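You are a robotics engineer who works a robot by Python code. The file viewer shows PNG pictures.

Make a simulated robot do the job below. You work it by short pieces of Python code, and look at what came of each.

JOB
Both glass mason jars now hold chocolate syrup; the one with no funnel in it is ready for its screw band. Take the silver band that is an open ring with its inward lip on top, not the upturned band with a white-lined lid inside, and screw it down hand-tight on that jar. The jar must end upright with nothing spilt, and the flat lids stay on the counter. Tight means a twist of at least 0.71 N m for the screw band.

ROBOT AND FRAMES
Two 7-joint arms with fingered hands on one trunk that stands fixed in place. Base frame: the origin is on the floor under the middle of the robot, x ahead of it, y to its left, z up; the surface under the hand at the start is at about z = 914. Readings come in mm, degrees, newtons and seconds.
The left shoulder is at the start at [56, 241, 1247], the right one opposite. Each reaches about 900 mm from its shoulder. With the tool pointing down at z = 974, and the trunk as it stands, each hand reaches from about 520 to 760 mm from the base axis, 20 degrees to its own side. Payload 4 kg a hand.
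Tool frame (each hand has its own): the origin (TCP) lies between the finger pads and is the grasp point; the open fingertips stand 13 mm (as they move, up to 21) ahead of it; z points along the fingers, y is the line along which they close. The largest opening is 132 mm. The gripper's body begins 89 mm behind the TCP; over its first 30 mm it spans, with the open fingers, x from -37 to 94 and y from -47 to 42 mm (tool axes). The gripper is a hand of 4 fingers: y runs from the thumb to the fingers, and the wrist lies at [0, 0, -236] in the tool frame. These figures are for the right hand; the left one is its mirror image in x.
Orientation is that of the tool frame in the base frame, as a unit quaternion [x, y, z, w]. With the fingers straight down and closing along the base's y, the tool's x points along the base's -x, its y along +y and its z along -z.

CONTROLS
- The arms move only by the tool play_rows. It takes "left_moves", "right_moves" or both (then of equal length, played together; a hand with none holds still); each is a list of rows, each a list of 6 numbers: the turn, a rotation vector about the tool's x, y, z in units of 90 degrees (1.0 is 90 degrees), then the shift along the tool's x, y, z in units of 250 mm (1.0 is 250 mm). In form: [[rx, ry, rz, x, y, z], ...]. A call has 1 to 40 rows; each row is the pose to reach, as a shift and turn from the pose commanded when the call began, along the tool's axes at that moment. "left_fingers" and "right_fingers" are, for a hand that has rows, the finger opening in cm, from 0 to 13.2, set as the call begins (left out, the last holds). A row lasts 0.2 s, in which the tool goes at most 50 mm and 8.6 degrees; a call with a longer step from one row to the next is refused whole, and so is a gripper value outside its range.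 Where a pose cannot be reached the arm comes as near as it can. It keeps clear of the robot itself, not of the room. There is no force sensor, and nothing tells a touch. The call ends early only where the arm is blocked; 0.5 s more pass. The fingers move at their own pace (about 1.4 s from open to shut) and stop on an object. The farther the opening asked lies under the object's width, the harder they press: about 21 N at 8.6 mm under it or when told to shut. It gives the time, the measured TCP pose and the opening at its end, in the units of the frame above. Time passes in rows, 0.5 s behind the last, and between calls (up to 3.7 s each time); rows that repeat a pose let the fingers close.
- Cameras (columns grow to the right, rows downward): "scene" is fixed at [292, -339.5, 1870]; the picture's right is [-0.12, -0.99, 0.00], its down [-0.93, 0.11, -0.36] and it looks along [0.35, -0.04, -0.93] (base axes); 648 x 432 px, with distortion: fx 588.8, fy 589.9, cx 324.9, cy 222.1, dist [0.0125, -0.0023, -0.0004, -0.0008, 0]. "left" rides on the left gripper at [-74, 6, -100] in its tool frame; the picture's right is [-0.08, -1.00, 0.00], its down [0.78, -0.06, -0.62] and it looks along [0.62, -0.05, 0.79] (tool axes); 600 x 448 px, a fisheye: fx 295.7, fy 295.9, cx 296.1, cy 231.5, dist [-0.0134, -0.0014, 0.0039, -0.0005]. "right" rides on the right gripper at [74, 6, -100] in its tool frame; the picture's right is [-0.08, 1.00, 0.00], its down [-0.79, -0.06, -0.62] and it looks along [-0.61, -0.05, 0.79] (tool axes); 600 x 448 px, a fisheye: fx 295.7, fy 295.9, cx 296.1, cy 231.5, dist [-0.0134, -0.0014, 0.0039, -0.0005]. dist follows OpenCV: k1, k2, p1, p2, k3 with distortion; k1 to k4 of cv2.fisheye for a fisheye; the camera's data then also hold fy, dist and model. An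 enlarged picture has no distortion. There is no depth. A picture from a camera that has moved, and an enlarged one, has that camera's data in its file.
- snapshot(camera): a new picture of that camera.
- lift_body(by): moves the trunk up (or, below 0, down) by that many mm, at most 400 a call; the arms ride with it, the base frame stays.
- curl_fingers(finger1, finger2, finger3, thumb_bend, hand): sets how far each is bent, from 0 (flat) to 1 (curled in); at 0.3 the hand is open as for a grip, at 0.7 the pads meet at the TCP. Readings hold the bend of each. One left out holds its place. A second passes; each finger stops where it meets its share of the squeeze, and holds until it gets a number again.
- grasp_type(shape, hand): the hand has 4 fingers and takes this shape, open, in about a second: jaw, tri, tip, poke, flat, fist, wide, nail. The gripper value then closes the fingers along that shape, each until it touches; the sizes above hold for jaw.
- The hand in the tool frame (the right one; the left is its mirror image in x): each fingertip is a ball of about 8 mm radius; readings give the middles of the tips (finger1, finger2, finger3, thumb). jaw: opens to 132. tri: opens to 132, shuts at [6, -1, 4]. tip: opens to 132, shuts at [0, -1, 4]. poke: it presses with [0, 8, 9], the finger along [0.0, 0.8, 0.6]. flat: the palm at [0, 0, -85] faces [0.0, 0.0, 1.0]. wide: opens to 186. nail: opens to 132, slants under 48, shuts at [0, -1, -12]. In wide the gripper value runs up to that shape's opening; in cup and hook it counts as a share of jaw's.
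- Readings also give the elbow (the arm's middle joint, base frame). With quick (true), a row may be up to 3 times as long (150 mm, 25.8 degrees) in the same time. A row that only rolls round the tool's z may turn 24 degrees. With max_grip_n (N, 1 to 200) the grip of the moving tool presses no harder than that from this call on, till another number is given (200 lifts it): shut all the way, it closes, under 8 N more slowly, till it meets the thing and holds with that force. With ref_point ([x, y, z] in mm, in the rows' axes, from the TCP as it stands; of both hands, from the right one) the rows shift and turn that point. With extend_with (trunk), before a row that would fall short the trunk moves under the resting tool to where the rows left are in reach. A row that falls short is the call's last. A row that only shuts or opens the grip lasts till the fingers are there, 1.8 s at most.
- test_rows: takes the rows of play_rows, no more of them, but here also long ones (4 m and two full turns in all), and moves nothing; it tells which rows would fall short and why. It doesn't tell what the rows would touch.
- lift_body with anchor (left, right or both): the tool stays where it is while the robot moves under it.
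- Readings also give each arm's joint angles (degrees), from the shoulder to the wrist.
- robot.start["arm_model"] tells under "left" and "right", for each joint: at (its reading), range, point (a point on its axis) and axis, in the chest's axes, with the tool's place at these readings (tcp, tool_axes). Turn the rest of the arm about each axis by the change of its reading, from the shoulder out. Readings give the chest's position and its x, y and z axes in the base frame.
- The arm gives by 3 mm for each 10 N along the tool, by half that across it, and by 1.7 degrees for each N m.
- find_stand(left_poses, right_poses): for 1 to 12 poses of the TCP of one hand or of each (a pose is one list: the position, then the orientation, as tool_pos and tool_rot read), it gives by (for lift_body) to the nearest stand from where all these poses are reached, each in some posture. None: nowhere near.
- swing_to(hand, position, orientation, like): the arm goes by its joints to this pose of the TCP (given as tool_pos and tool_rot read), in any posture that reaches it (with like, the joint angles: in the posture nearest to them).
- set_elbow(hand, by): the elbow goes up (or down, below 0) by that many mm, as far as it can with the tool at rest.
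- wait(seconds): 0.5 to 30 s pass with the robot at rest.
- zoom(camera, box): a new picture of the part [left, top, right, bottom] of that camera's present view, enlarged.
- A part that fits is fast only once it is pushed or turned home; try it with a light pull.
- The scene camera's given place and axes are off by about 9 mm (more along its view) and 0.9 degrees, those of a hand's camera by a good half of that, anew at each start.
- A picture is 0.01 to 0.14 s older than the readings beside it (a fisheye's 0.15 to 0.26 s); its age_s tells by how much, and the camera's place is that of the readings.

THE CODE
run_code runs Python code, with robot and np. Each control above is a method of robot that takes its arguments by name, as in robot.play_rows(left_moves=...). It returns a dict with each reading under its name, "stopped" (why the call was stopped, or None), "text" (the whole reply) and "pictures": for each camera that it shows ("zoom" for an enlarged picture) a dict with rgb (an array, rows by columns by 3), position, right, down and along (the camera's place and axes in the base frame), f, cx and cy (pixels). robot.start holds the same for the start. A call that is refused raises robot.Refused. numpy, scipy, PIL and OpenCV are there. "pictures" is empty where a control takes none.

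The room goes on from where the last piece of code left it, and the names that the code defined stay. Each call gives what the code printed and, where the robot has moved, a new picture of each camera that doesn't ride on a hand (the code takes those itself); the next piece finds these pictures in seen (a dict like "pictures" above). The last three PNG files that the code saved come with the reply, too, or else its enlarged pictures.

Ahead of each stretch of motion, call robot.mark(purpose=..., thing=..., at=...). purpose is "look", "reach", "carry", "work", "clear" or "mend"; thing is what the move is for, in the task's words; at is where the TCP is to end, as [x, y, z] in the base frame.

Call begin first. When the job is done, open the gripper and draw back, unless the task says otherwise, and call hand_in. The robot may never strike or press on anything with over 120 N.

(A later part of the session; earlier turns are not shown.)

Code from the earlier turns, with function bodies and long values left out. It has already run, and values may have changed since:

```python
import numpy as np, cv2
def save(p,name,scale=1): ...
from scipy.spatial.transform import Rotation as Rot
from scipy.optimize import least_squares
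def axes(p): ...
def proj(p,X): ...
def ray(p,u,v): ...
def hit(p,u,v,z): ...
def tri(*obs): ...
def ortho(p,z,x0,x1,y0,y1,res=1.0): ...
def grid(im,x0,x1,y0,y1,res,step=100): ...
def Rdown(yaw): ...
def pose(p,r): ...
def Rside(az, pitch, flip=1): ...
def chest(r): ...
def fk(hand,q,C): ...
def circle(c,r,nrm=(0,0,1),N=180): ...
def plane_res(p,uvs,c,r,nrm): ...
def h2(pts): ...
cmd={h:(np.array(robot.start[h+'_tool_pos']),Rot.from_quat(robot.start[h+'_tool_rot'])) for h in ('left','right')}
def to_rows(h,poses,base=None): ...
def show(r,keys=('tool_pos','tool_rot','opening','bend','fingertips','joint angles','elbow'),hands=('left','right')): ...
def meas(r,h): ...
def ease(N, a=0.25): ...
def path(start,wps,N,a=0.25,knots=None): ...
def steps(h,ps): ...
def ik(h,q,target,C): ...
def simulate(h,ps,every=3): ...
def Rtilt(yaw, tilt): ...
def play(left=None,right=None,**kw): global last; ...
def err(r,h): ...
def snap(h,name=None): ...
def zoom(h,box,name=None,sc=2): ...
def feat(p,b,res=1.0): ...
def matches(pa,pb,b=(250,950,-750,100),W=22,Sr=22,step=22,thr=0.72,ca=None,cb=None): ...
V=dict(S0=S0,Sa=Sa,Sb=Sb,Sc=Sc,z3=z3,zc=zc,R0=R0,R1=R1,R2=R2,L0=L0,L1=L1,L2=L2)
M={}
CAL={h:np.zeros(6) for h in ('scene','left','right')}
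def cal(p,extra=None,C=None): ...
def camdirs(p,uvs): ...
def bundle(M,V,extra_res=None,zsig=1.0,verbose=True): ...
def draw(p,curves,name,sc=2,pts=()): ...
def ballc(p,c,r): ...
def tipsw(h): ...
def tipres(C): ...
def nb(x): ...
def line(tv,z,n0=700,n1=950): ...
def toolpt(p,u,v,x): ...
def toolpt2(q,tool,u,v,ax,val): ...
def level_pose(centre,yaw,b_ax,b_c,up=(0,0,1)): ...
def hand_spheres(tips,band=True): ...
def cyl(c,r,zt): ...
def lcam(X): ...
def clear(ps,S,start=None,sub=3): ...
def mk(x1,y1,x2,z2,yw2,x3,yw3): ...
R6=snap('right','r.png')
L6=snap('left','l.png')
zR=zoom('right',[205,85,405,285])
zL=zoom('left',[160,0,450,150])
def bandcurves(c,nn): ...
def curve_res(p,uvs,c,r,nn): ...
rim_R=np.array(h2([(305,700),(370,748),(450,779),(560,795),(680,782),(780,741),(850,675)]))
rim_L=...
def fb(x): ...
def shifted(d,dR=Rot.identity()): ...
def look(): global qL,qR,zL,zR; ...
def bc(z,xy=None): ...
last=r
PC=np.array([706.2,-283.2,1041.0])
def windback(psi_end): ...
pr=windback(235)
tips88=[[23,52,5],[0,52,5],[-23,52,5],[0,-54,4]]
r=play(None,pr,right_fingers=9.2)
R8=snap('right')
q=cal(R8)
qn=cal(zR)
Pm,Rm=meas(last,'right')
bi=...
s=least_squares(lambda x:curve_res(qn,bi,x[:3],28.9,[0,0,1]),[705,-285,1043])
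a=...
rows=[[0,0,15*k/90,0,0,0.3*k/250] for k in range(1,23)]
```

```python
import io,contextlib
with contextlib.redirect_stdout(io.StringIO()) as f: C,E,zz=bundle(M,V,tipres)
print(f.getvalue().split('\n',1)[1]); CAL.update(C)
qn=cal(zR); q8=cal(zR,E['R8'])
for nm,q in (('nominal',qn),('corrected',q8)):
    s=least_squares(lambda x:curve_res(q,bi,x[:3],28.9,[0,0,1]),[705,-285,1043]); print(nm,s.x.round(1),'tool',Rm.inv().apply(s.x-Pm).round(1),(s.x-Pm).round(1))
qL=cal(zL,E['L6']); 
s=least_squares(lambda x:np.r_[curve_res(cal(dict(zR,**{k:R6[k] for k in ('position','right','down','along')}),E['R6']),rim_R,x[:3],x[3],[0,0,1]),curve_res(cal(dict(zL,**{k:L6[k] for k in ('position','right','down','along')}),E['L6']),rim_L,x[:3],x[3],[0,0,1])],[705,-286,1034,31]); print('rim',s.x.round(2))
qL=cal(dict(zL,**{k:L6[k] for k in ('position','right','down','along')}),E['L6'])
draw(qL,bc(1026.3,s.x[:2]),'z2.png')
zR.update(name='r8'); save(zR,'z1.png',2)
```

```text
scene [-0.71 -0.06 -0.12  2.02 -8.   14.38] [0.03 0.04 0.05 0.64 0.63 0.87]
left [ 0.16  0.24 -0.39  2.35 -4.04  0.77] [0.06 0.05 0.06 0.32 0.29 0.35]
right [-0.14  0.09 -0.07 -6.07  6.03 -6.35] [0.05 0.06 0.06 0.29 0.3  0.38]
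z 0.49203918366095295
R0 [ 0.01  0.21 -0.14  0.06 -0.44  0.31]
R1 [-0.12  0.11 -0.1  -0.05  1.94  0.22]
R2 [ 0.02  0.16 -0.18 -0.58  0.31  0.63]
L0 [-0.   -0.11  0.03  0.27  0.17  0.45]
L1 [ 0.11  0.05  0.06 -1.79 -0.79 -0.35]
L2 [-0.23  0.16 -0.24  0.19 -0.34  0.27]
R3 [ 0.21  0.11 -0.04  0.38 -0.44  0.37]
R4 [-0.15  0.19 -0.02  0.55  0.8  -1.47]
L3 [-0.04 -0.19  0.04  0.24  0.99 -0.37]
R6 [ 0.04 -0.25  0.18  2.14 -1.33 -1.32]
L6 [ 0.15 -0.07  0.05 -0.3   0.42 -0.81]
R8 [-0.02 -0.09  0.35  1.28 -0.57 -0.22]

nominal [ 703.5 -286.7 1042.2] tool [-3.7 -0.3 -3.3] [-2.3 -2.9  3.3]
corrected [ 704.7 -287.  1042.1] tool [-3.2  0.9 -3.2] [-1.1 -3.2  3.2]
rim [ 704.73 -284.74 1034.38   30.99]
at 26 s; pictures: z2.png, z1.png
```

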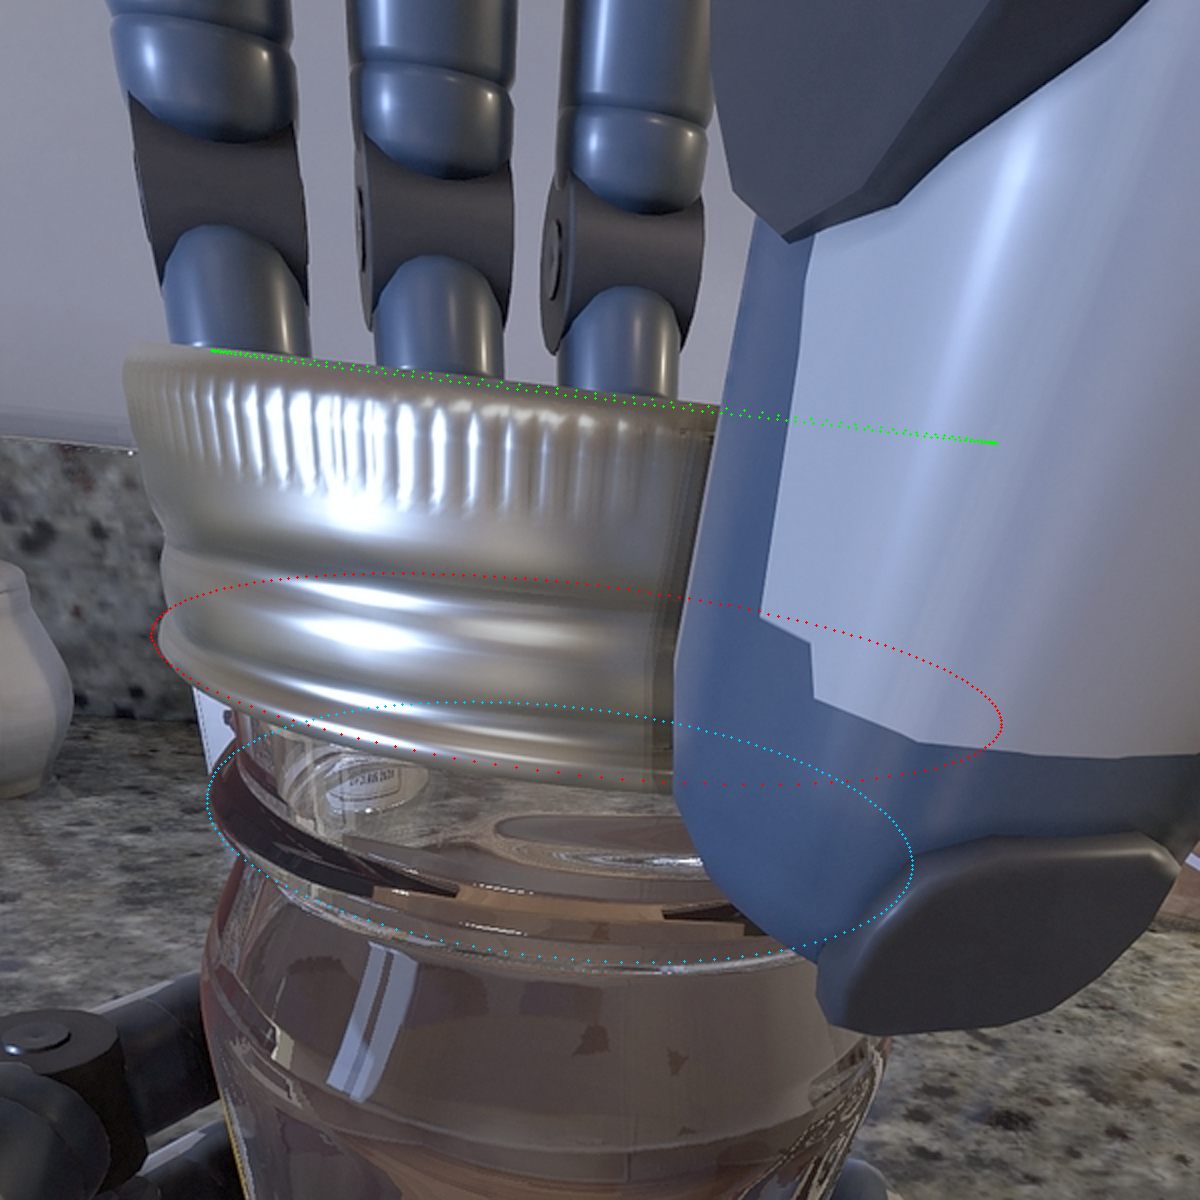

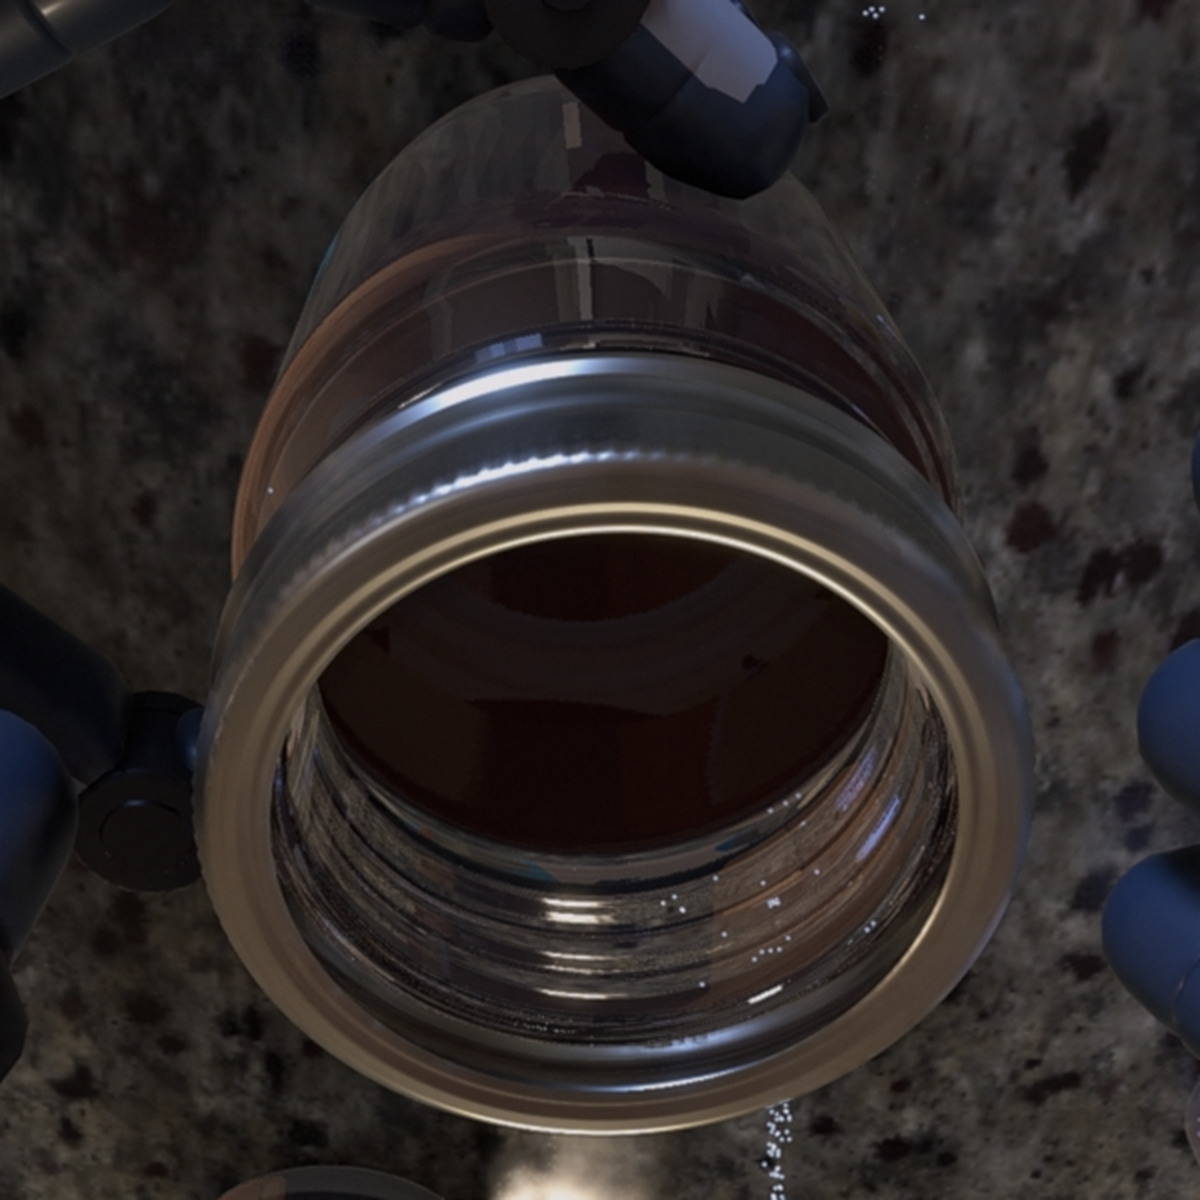

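```python
p0,r0=cmd['right']; PC2=p0+r0.apply([-2.2,0,0]); print(PC2)
robot.mark(purpose='reach',thing='silver screw band',at=[float(v) for v in PC2])
r=play(None,[(PC2,r0)],right_fingers=8.2); print(err(r,'right'),r['right_opening'])
r=play([cmd['left']],[cmd['right']],left_fingers=0,right_fingers=0,max_grip_n=200); show(r,keys=('tool_pos','tool_rot','opening','bend','fingertips','joint angles')); print(err(r,'left'),err(r,'right'))
def lookL(z,name='z2.png'):
    global zL,qL
    zL=zoom('left',[160,0,450,150]); qL=cal(dict(zL,**{k:L6[k] for k in ('position','right','down','along')}),E['L6']); draw(qL,bc(z,[704.73,-284.74]),name)
lookL(1026.3); R9=snap('right','r.png'); L9=snap('left','l.png')
```

```text
[ 704.93813184 -285.0021345  1041.        ]
!! None [("right joints allow a turn about the tool's z of", [100.0, -10.0])]
(array([-0.1,  0.9, -0.9]), array([-0.1 , -0.05,  0.03])) 86.3
!! None [("left joints allow a turn about the tool's z of", [80.0, -150.0]), ("right joints allow a turn about the tool's z of", [100.0, -10.0])]
t 28.7 stopped None
  left tool_pos [704.0, -283.0, 957.2]
  left tool_rot [0.315, 0.674, -0.284, 0.605]
  left opening 70.3
  left bend [0.48, 0.48, 0.49, 0.49]
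  left fingertips [[-23.3, 43.6, 5.0], [-0.2, 44.1, 4.8], [23.4, 42.7, 5.1], [0.5, -45.3, 3.6]]
  left joint angles [104.7, -2.4, 77.4, 78.0, -12.0, 31.3, 15.3]
  right tool_pos [705.9, -284.9, 1039.5]
  right tool_rot [0.887, 0.462, 0.0, 0.001]
  right opening 60.6
  right bend [0.55, 0.5, 0.54, 0.5]
  right fingertips [[22.9, 33.7, 4.7], [-0.2, 40.7, 4.5], [-23.0, 34.2, 4.7], [0.3, -41.9, 3.1]]
  right joint angles [153.0, -9.3, -26.6, 59.9, -154.7, 79.9, -162.8]
  chest [116.2, 0.4, 1095.0] [[0.9437, 0.0, -0.3307], [0.0, 1.0, 0.0001], [0.3307, -0.0001, 0.9437]]
(array([0.9, 0.7, 0.9]), array([ 0.04,  0.16, -0.19])) (array([ 1. ,  0.1, -1.5]), array([-0.1 , -0.05,  0.03]))
at 29 s; pictures: scene, z2.png, r.png, l.png
```

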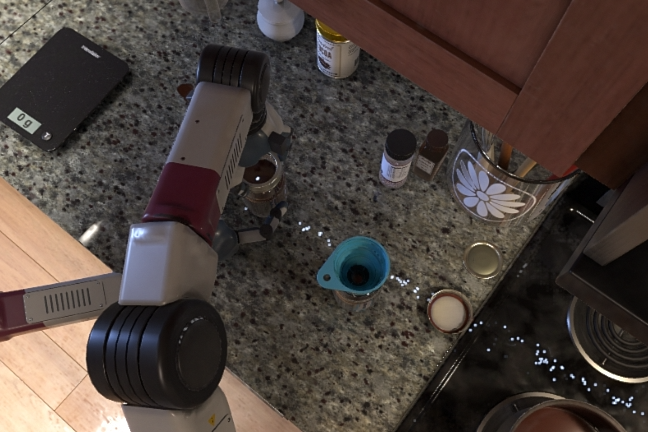

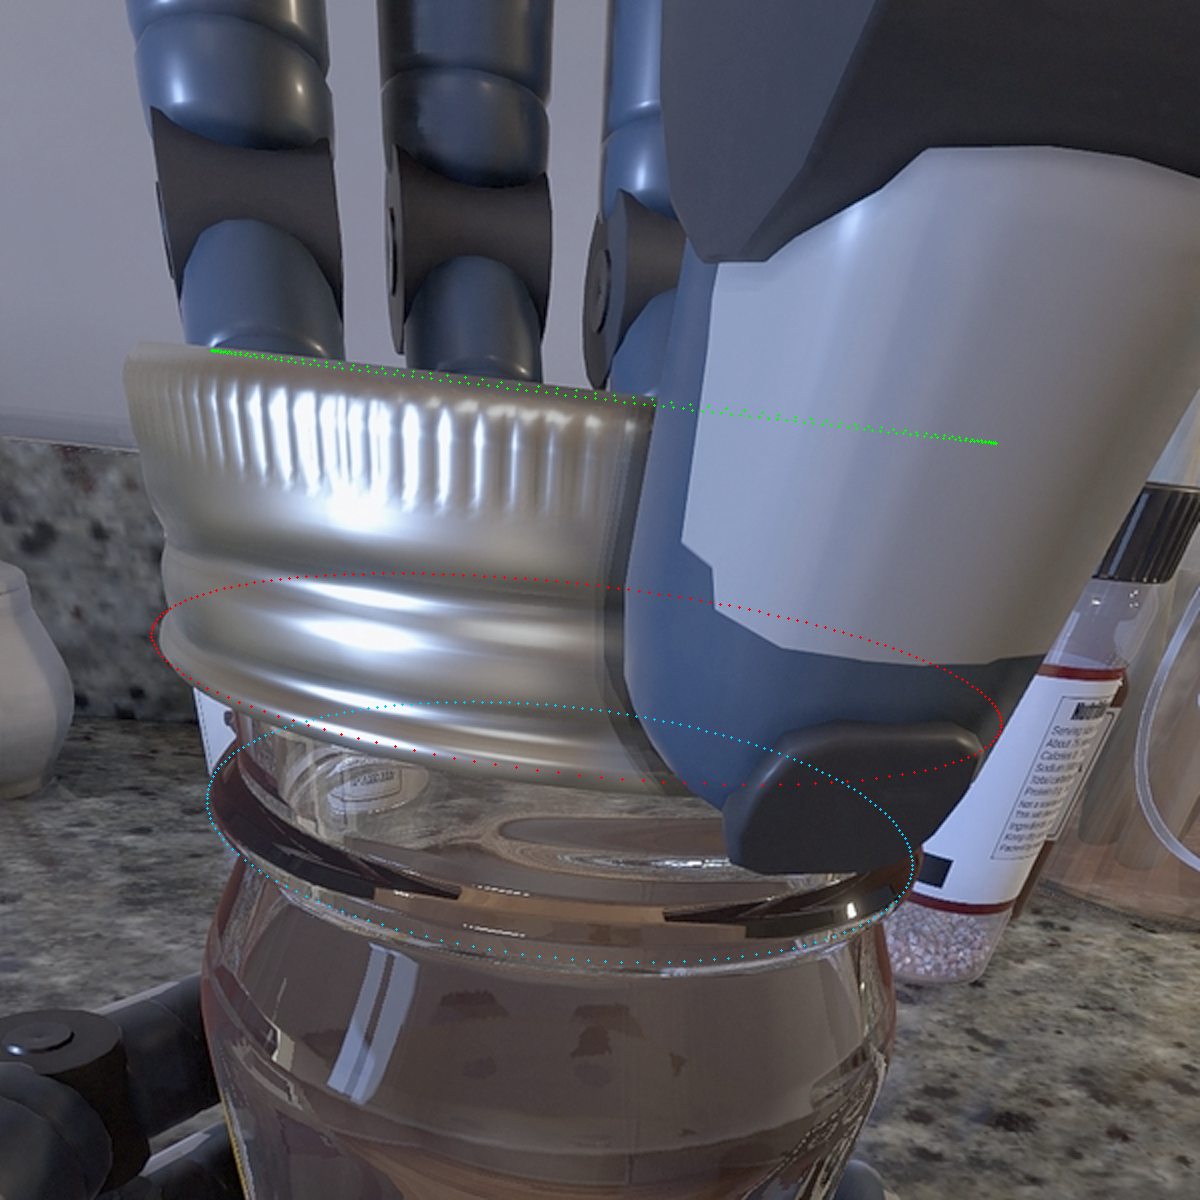

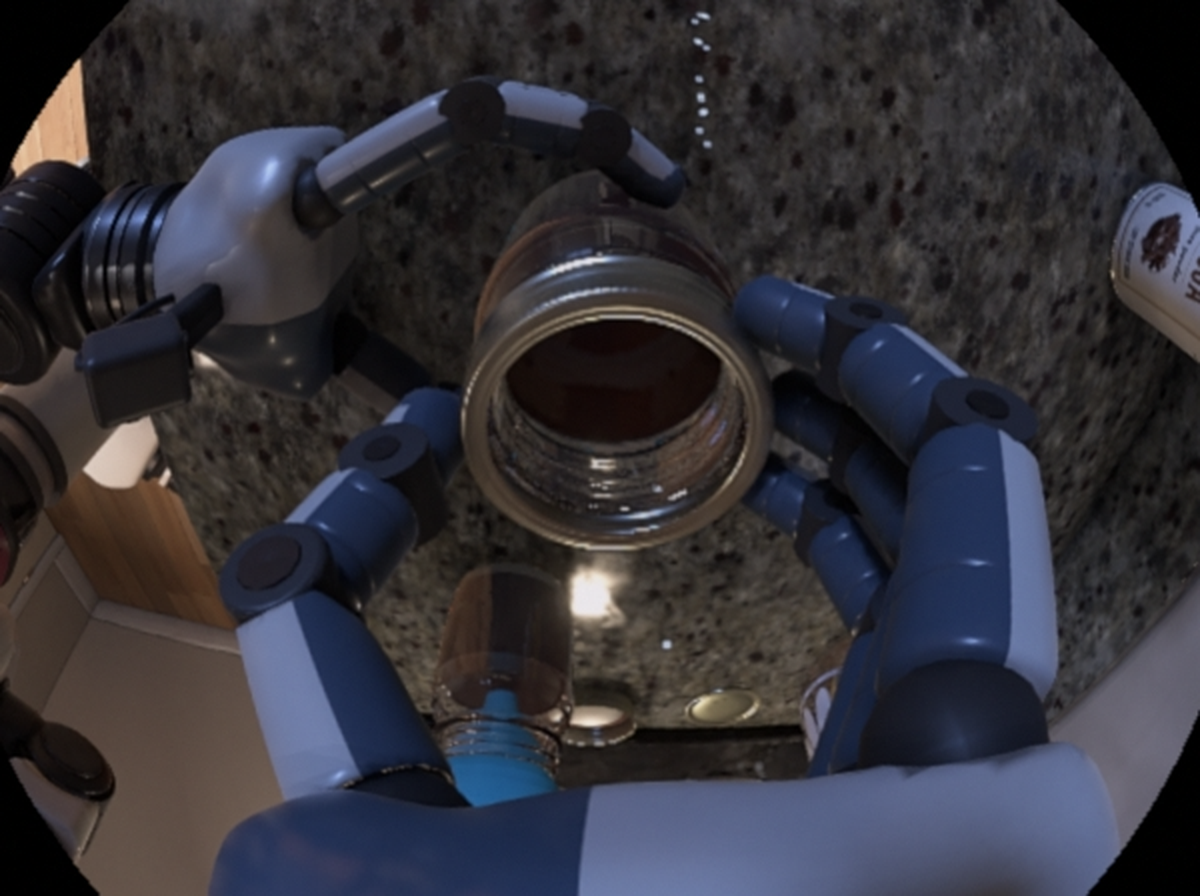

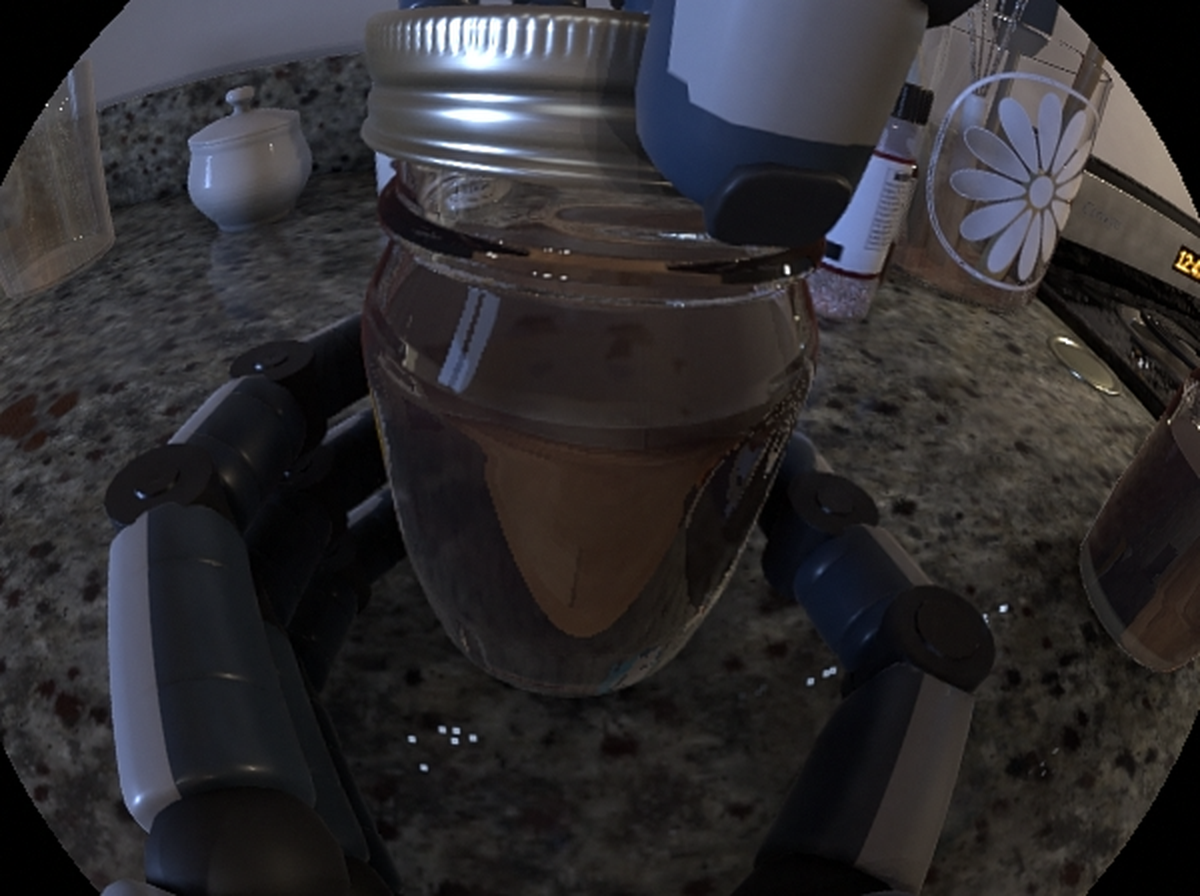

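```python
turned=0
def turn(deg,N,dz,a=0.25):
    global turned,last
    s=ease(N,a); p0,r0=cmd['right']
    rows=[[0,0,float(deg*u/90),0,0,float(dz*u/250)] for u in s]
    tr=robot.test_rows(right_moves=rows)['text']
    if not tr.startswith('every'): print(tr); return
    pe=p0+r0.apply([0,0,dz]); robot.mark(purpose='work',thing='silver screw band',at=[float(v) for v in pe])
    r=robot.play_rows(right_moves=rows); last=r; turned+=deg
    cmd['right']=(pe,r0*Rot.from_euler('z',deg,degrees=True))
    print([(k,r[k]) for k in r if k not in robot.start],r['stopped'])
    show(r,keys=('tool_pos','opening','fingertips','joint angles')); print('turned',turned,'L',err(r,'left'),'R',err(r,'right'))
    return r
r=turn(180,15,3.5)
lookL(1026.3-3.2); R10=snap('right','r.png'); L10=snap('left','l.png')
```

```text
[("right joints allow a turn about the tool's z of", [0.0, -190.0])] None
t 32.1 stopped None
  left tool_pos [702.8, -281.9, 956.7]
  left opening 70.0
  left fingertips [[-23.3, 43.6, 5.0], [-0.2, 44.1, 4.8], [23.4, 42.7, 5.1], [-0.5, -43.4, 2.6]]
  left joint angles [105.1, -2.2, 77.5, 78.4, -11.7, 31.3, 15.4]
  right tool_pos [704.5, -285.4, 1036.0]
  right opening 60.6
  right fingertips [[22.9, 33.7, 4.7], [-0.2, 40.7, 4.5], [-23.0, 34.2, 4.7], [0.4, -42.5, 2.8]]
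  right joint angles [147.6, -17.2, -45.3, 60.5, -136.9, 85.6, 8.7]
  chest [116.6, 0.5, 1094.1] [[0.9425, 0.0, -0.3343], [0.0, 1.0, -0.0001], [0.3343, 0.0001, 0.9425]]
turned 180 L (array([-0.3,  1.8,  0.4]), array([-0.11,  0.23, -0.18])) R (array([-0.4, -0.4, -1.5]), array([-0.57,  0.35, -0.23]))
at 32 s; pictures: scene, z2.png, r.png, l.png
```

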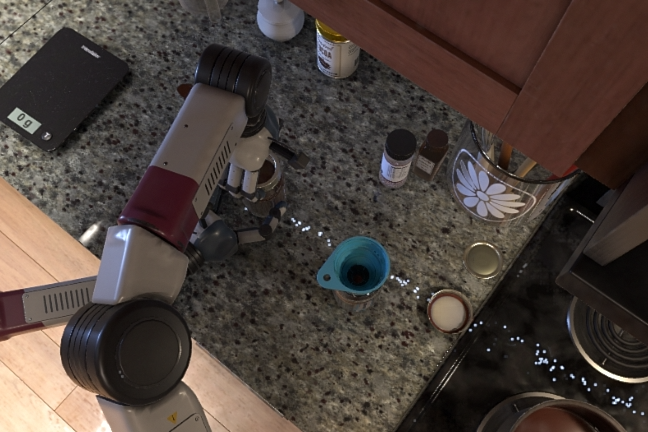

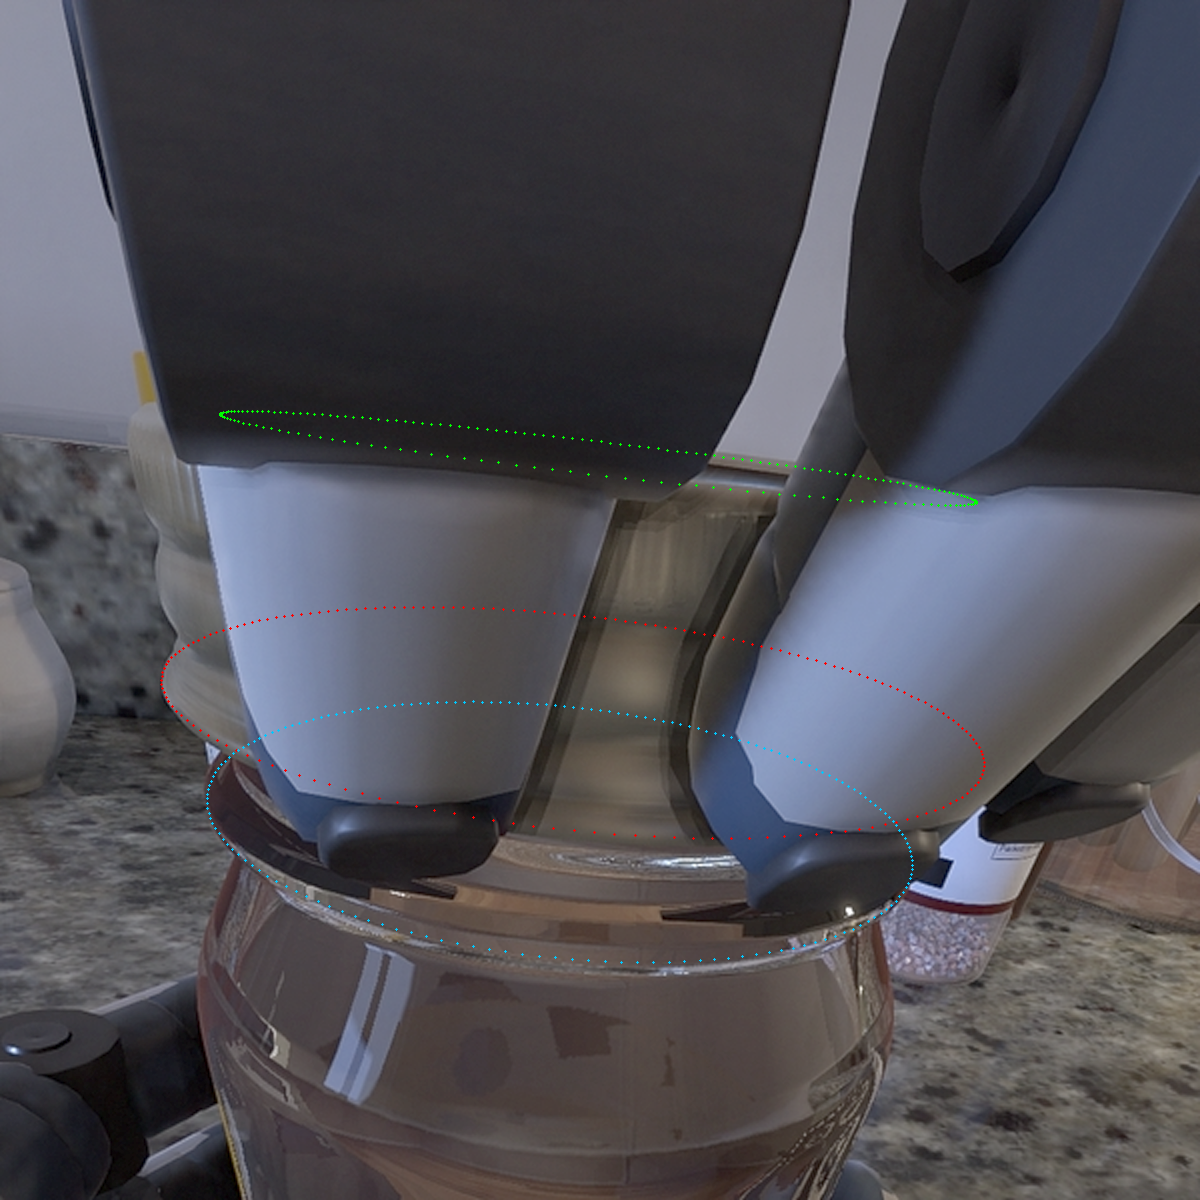

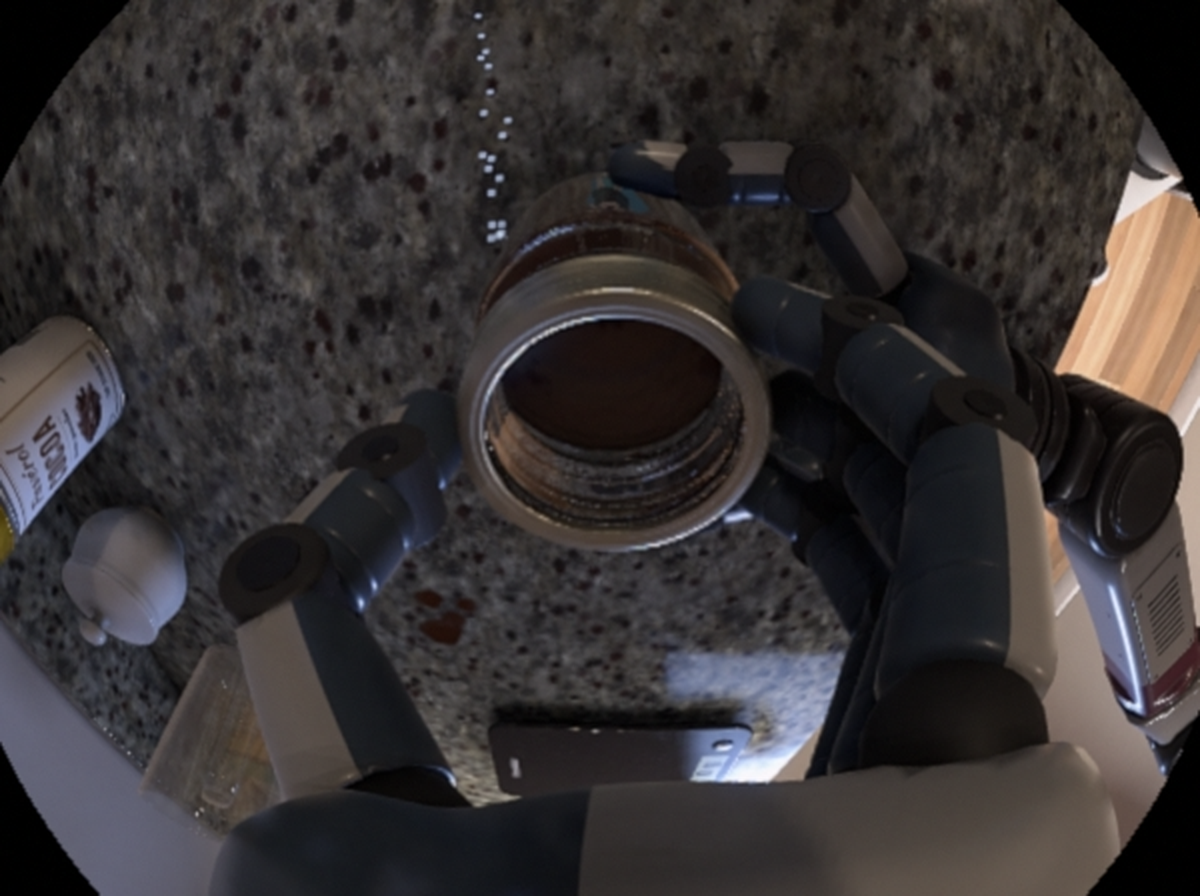

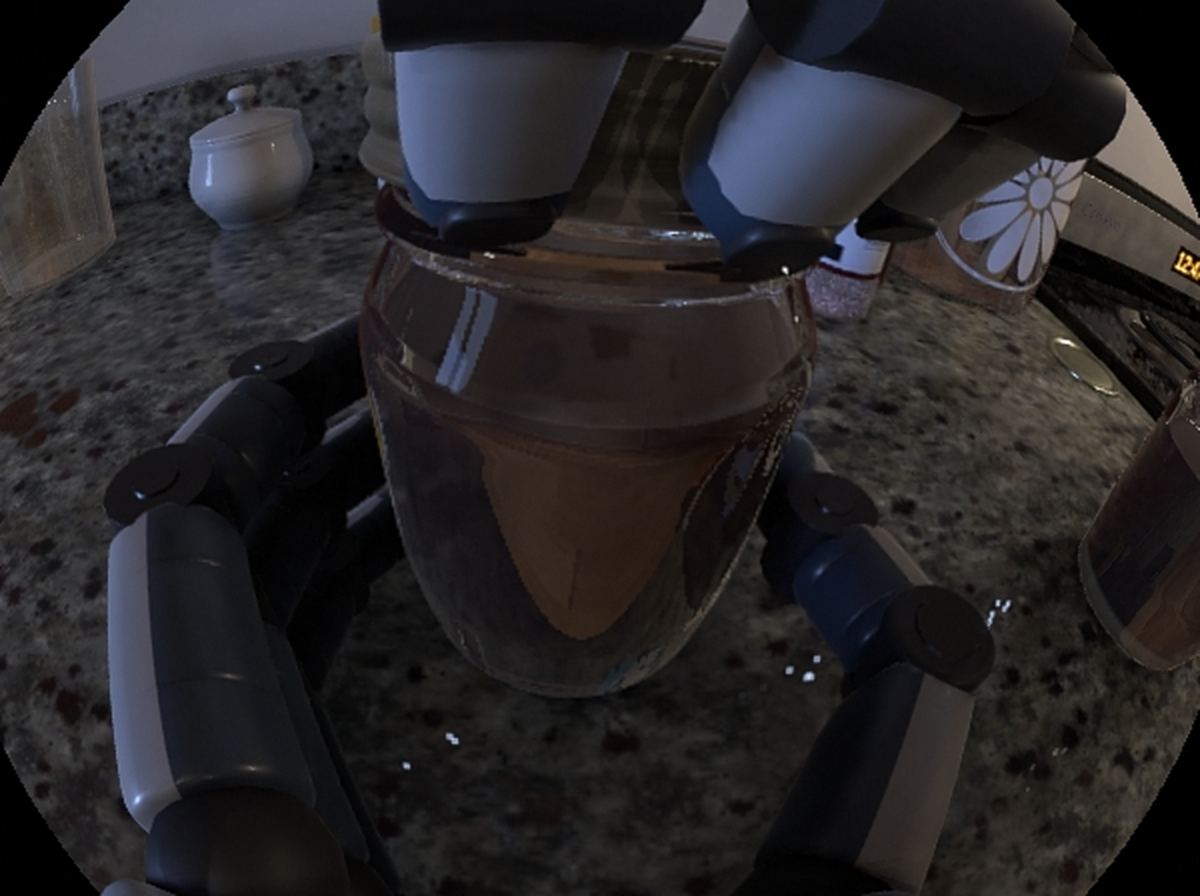

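```python
r=turn(105,9,1.85)
lookL(1026.3-6.35*turned/360); R11=snap('right','r.png'); L11=snap('left','l.png')
```

```text
[("right joints allow a turn about the tool's z of", [0.0, -290.0])] None
t 34.3 stopped None
  left tool_pos [703.7, -283.8, 956.4]
  left opening 70.0
  left fingertips [[-23.3, 43.6, 5.0], [-0.2, 44.1, 4.8], [23.4, 42.7, 5.1], [-0.5, -43.4, 2.6]]
  left joint angles [105.7, -2.3, 77.4, 78.6, -11.4, 31.5, 15.0]
  right tool_pos [705.4, -284.3, 1034.8]
  right opening 60.9
  right fingertips [[23.0, 31.8, 5.2], [-0.2, 39.6, 5.4], [-22.6, 34.1, 5.1], [-0.4, -44.1, 3.2]]
  right joint angles [148.9, -16.9, -43.5, 61.4, -138.2, 84.3, 113.9]
  chest [118.5, 0.1, 1092.2] [[0.9404, -0.0001, -0.3401], [0.0, 1.0, -0.0002], [0.3401, 0.0002, 0.9404]]
turned 285 L (array([ 0.6, -0.1,  0.1]), array([-0.  ,  0.09, -0.37])) R (array([ 0.5,  0.7, -0.9]), array([-0.41, -0.06, -0.05]))
at 34 s; pictures: scene, z2.png, r.png, l.png
```

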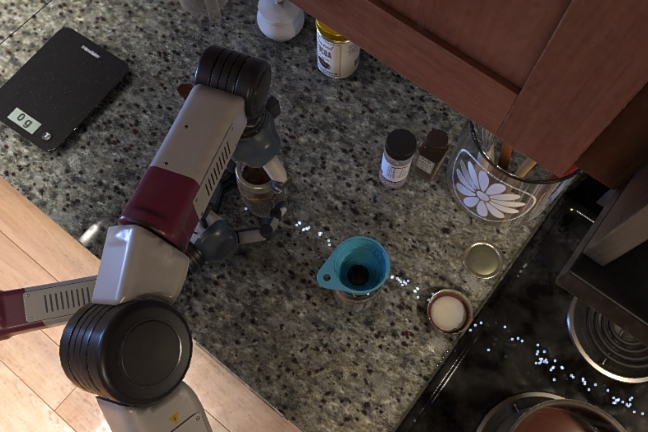

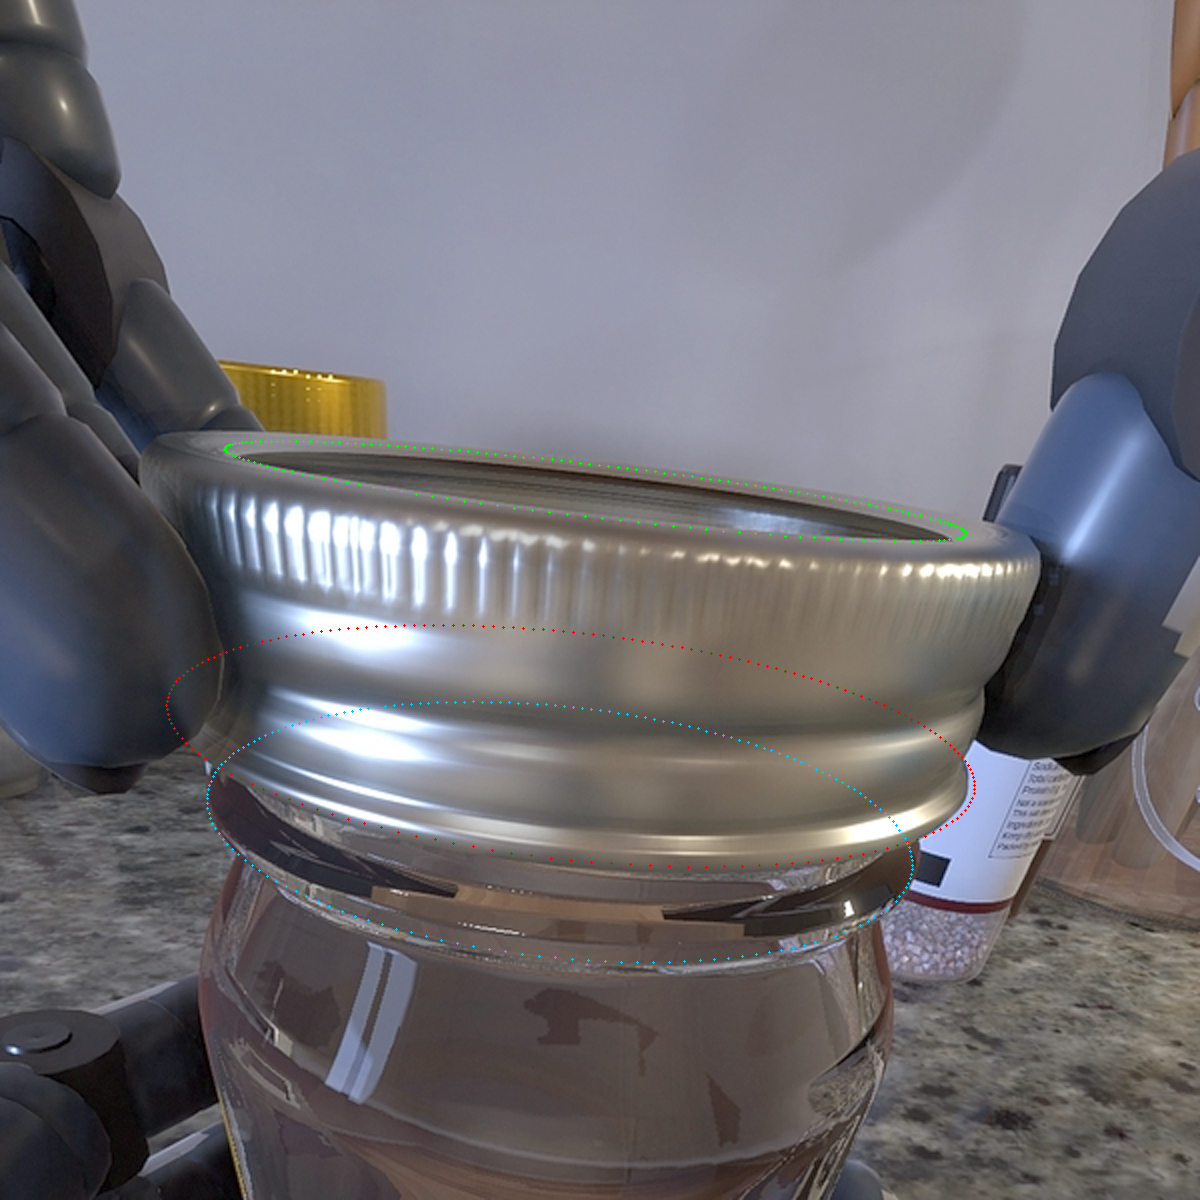

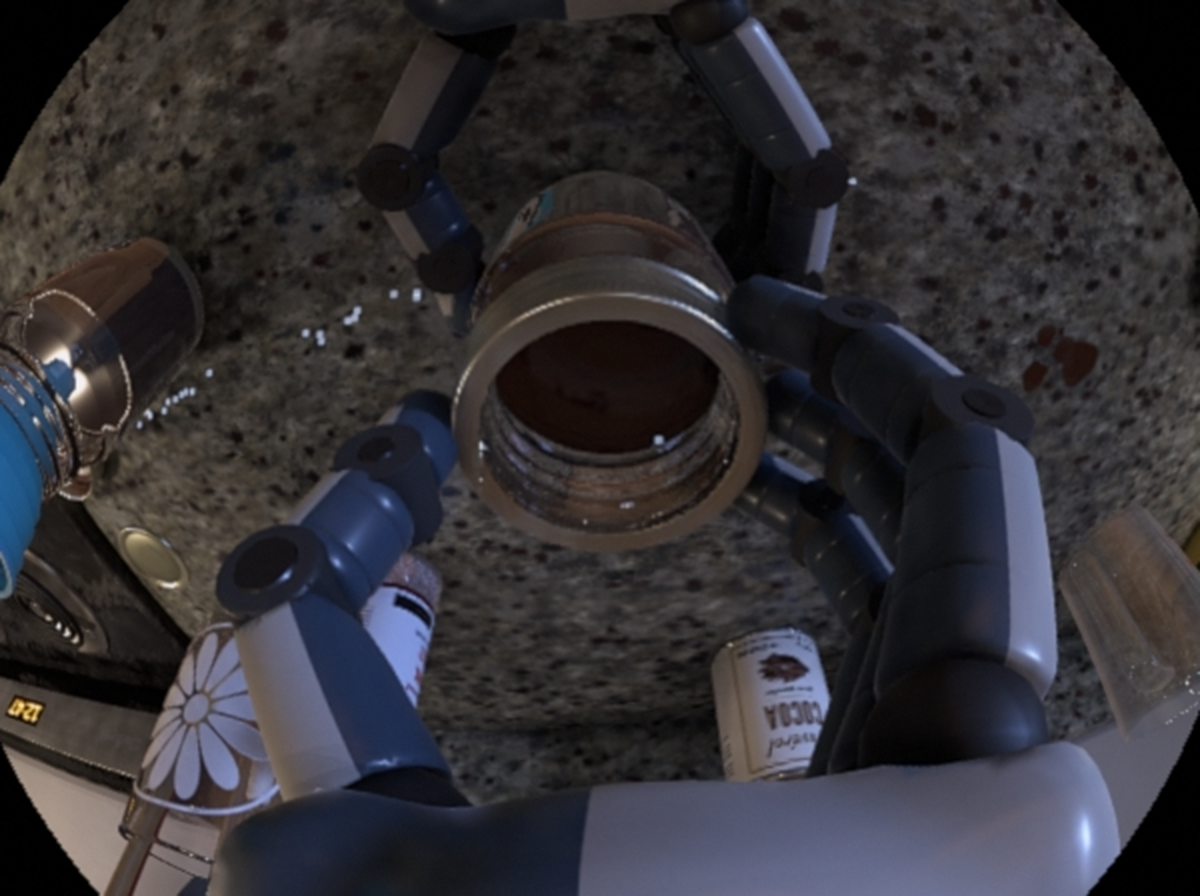

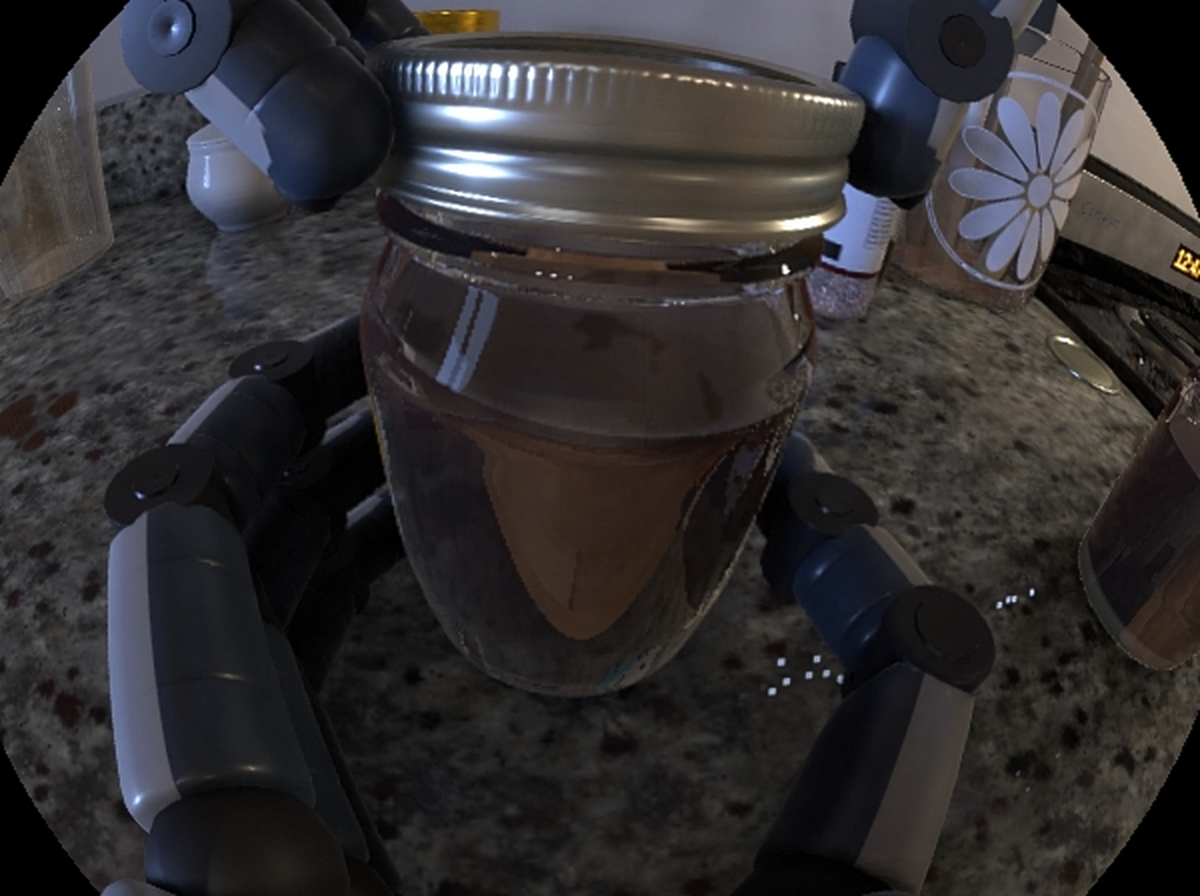

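```python
r=turn(50,5,0.9,a=0.3)
lookL(1026.3-6.35*turned/360); R12=snap('right','r.png')
```

```text
[("right joints allow a turn about the tool's z of", [0.0, -340.0])] None
t 35.8 stopped None
  left tool_pos [700.0, -284.8, 956.5]
  left opening 70.3
  left fingertips [[-23.3, 43.6, 5.0], [-0.2, 45.2, 6.6], [23.4, 42.7, 5.1], [-0.5, -43.4, 2.6]]
  left joint angles [105.5, -2.1, 77.6, 78.5, -11.9, 30.1, 14.8]
  right tool_pos [705.6, -282.1, 1032.9]
  right opening 59.3
  right fingertips [[23.0, 27.4, 5.6], [-0.2, 39.6, 5.4], [-23.6, 36.9, 5.0], [0.4, -42.1, 2.4]]
  right joint angles [148.6, -16.8, -43.7, 60.9, -137.8, 84.8, 162.6]
  chest [117.7, 1.2, 1093.1] [[0.9406, -0.0003, -0.3396], [0.0, 1.0, -0.0008], [0.3396, 0.0008, 0.9406]]
turned 335 L (array([-3.1, -1.1,  0.2]), array([ 0.26, -0.18, -1.55])) R (array([ 0.7,  2.9, -1.8]), array([0.01, 0.16, 1.24]))
at 36 s; pictures: scene, z2.png, r.png
```

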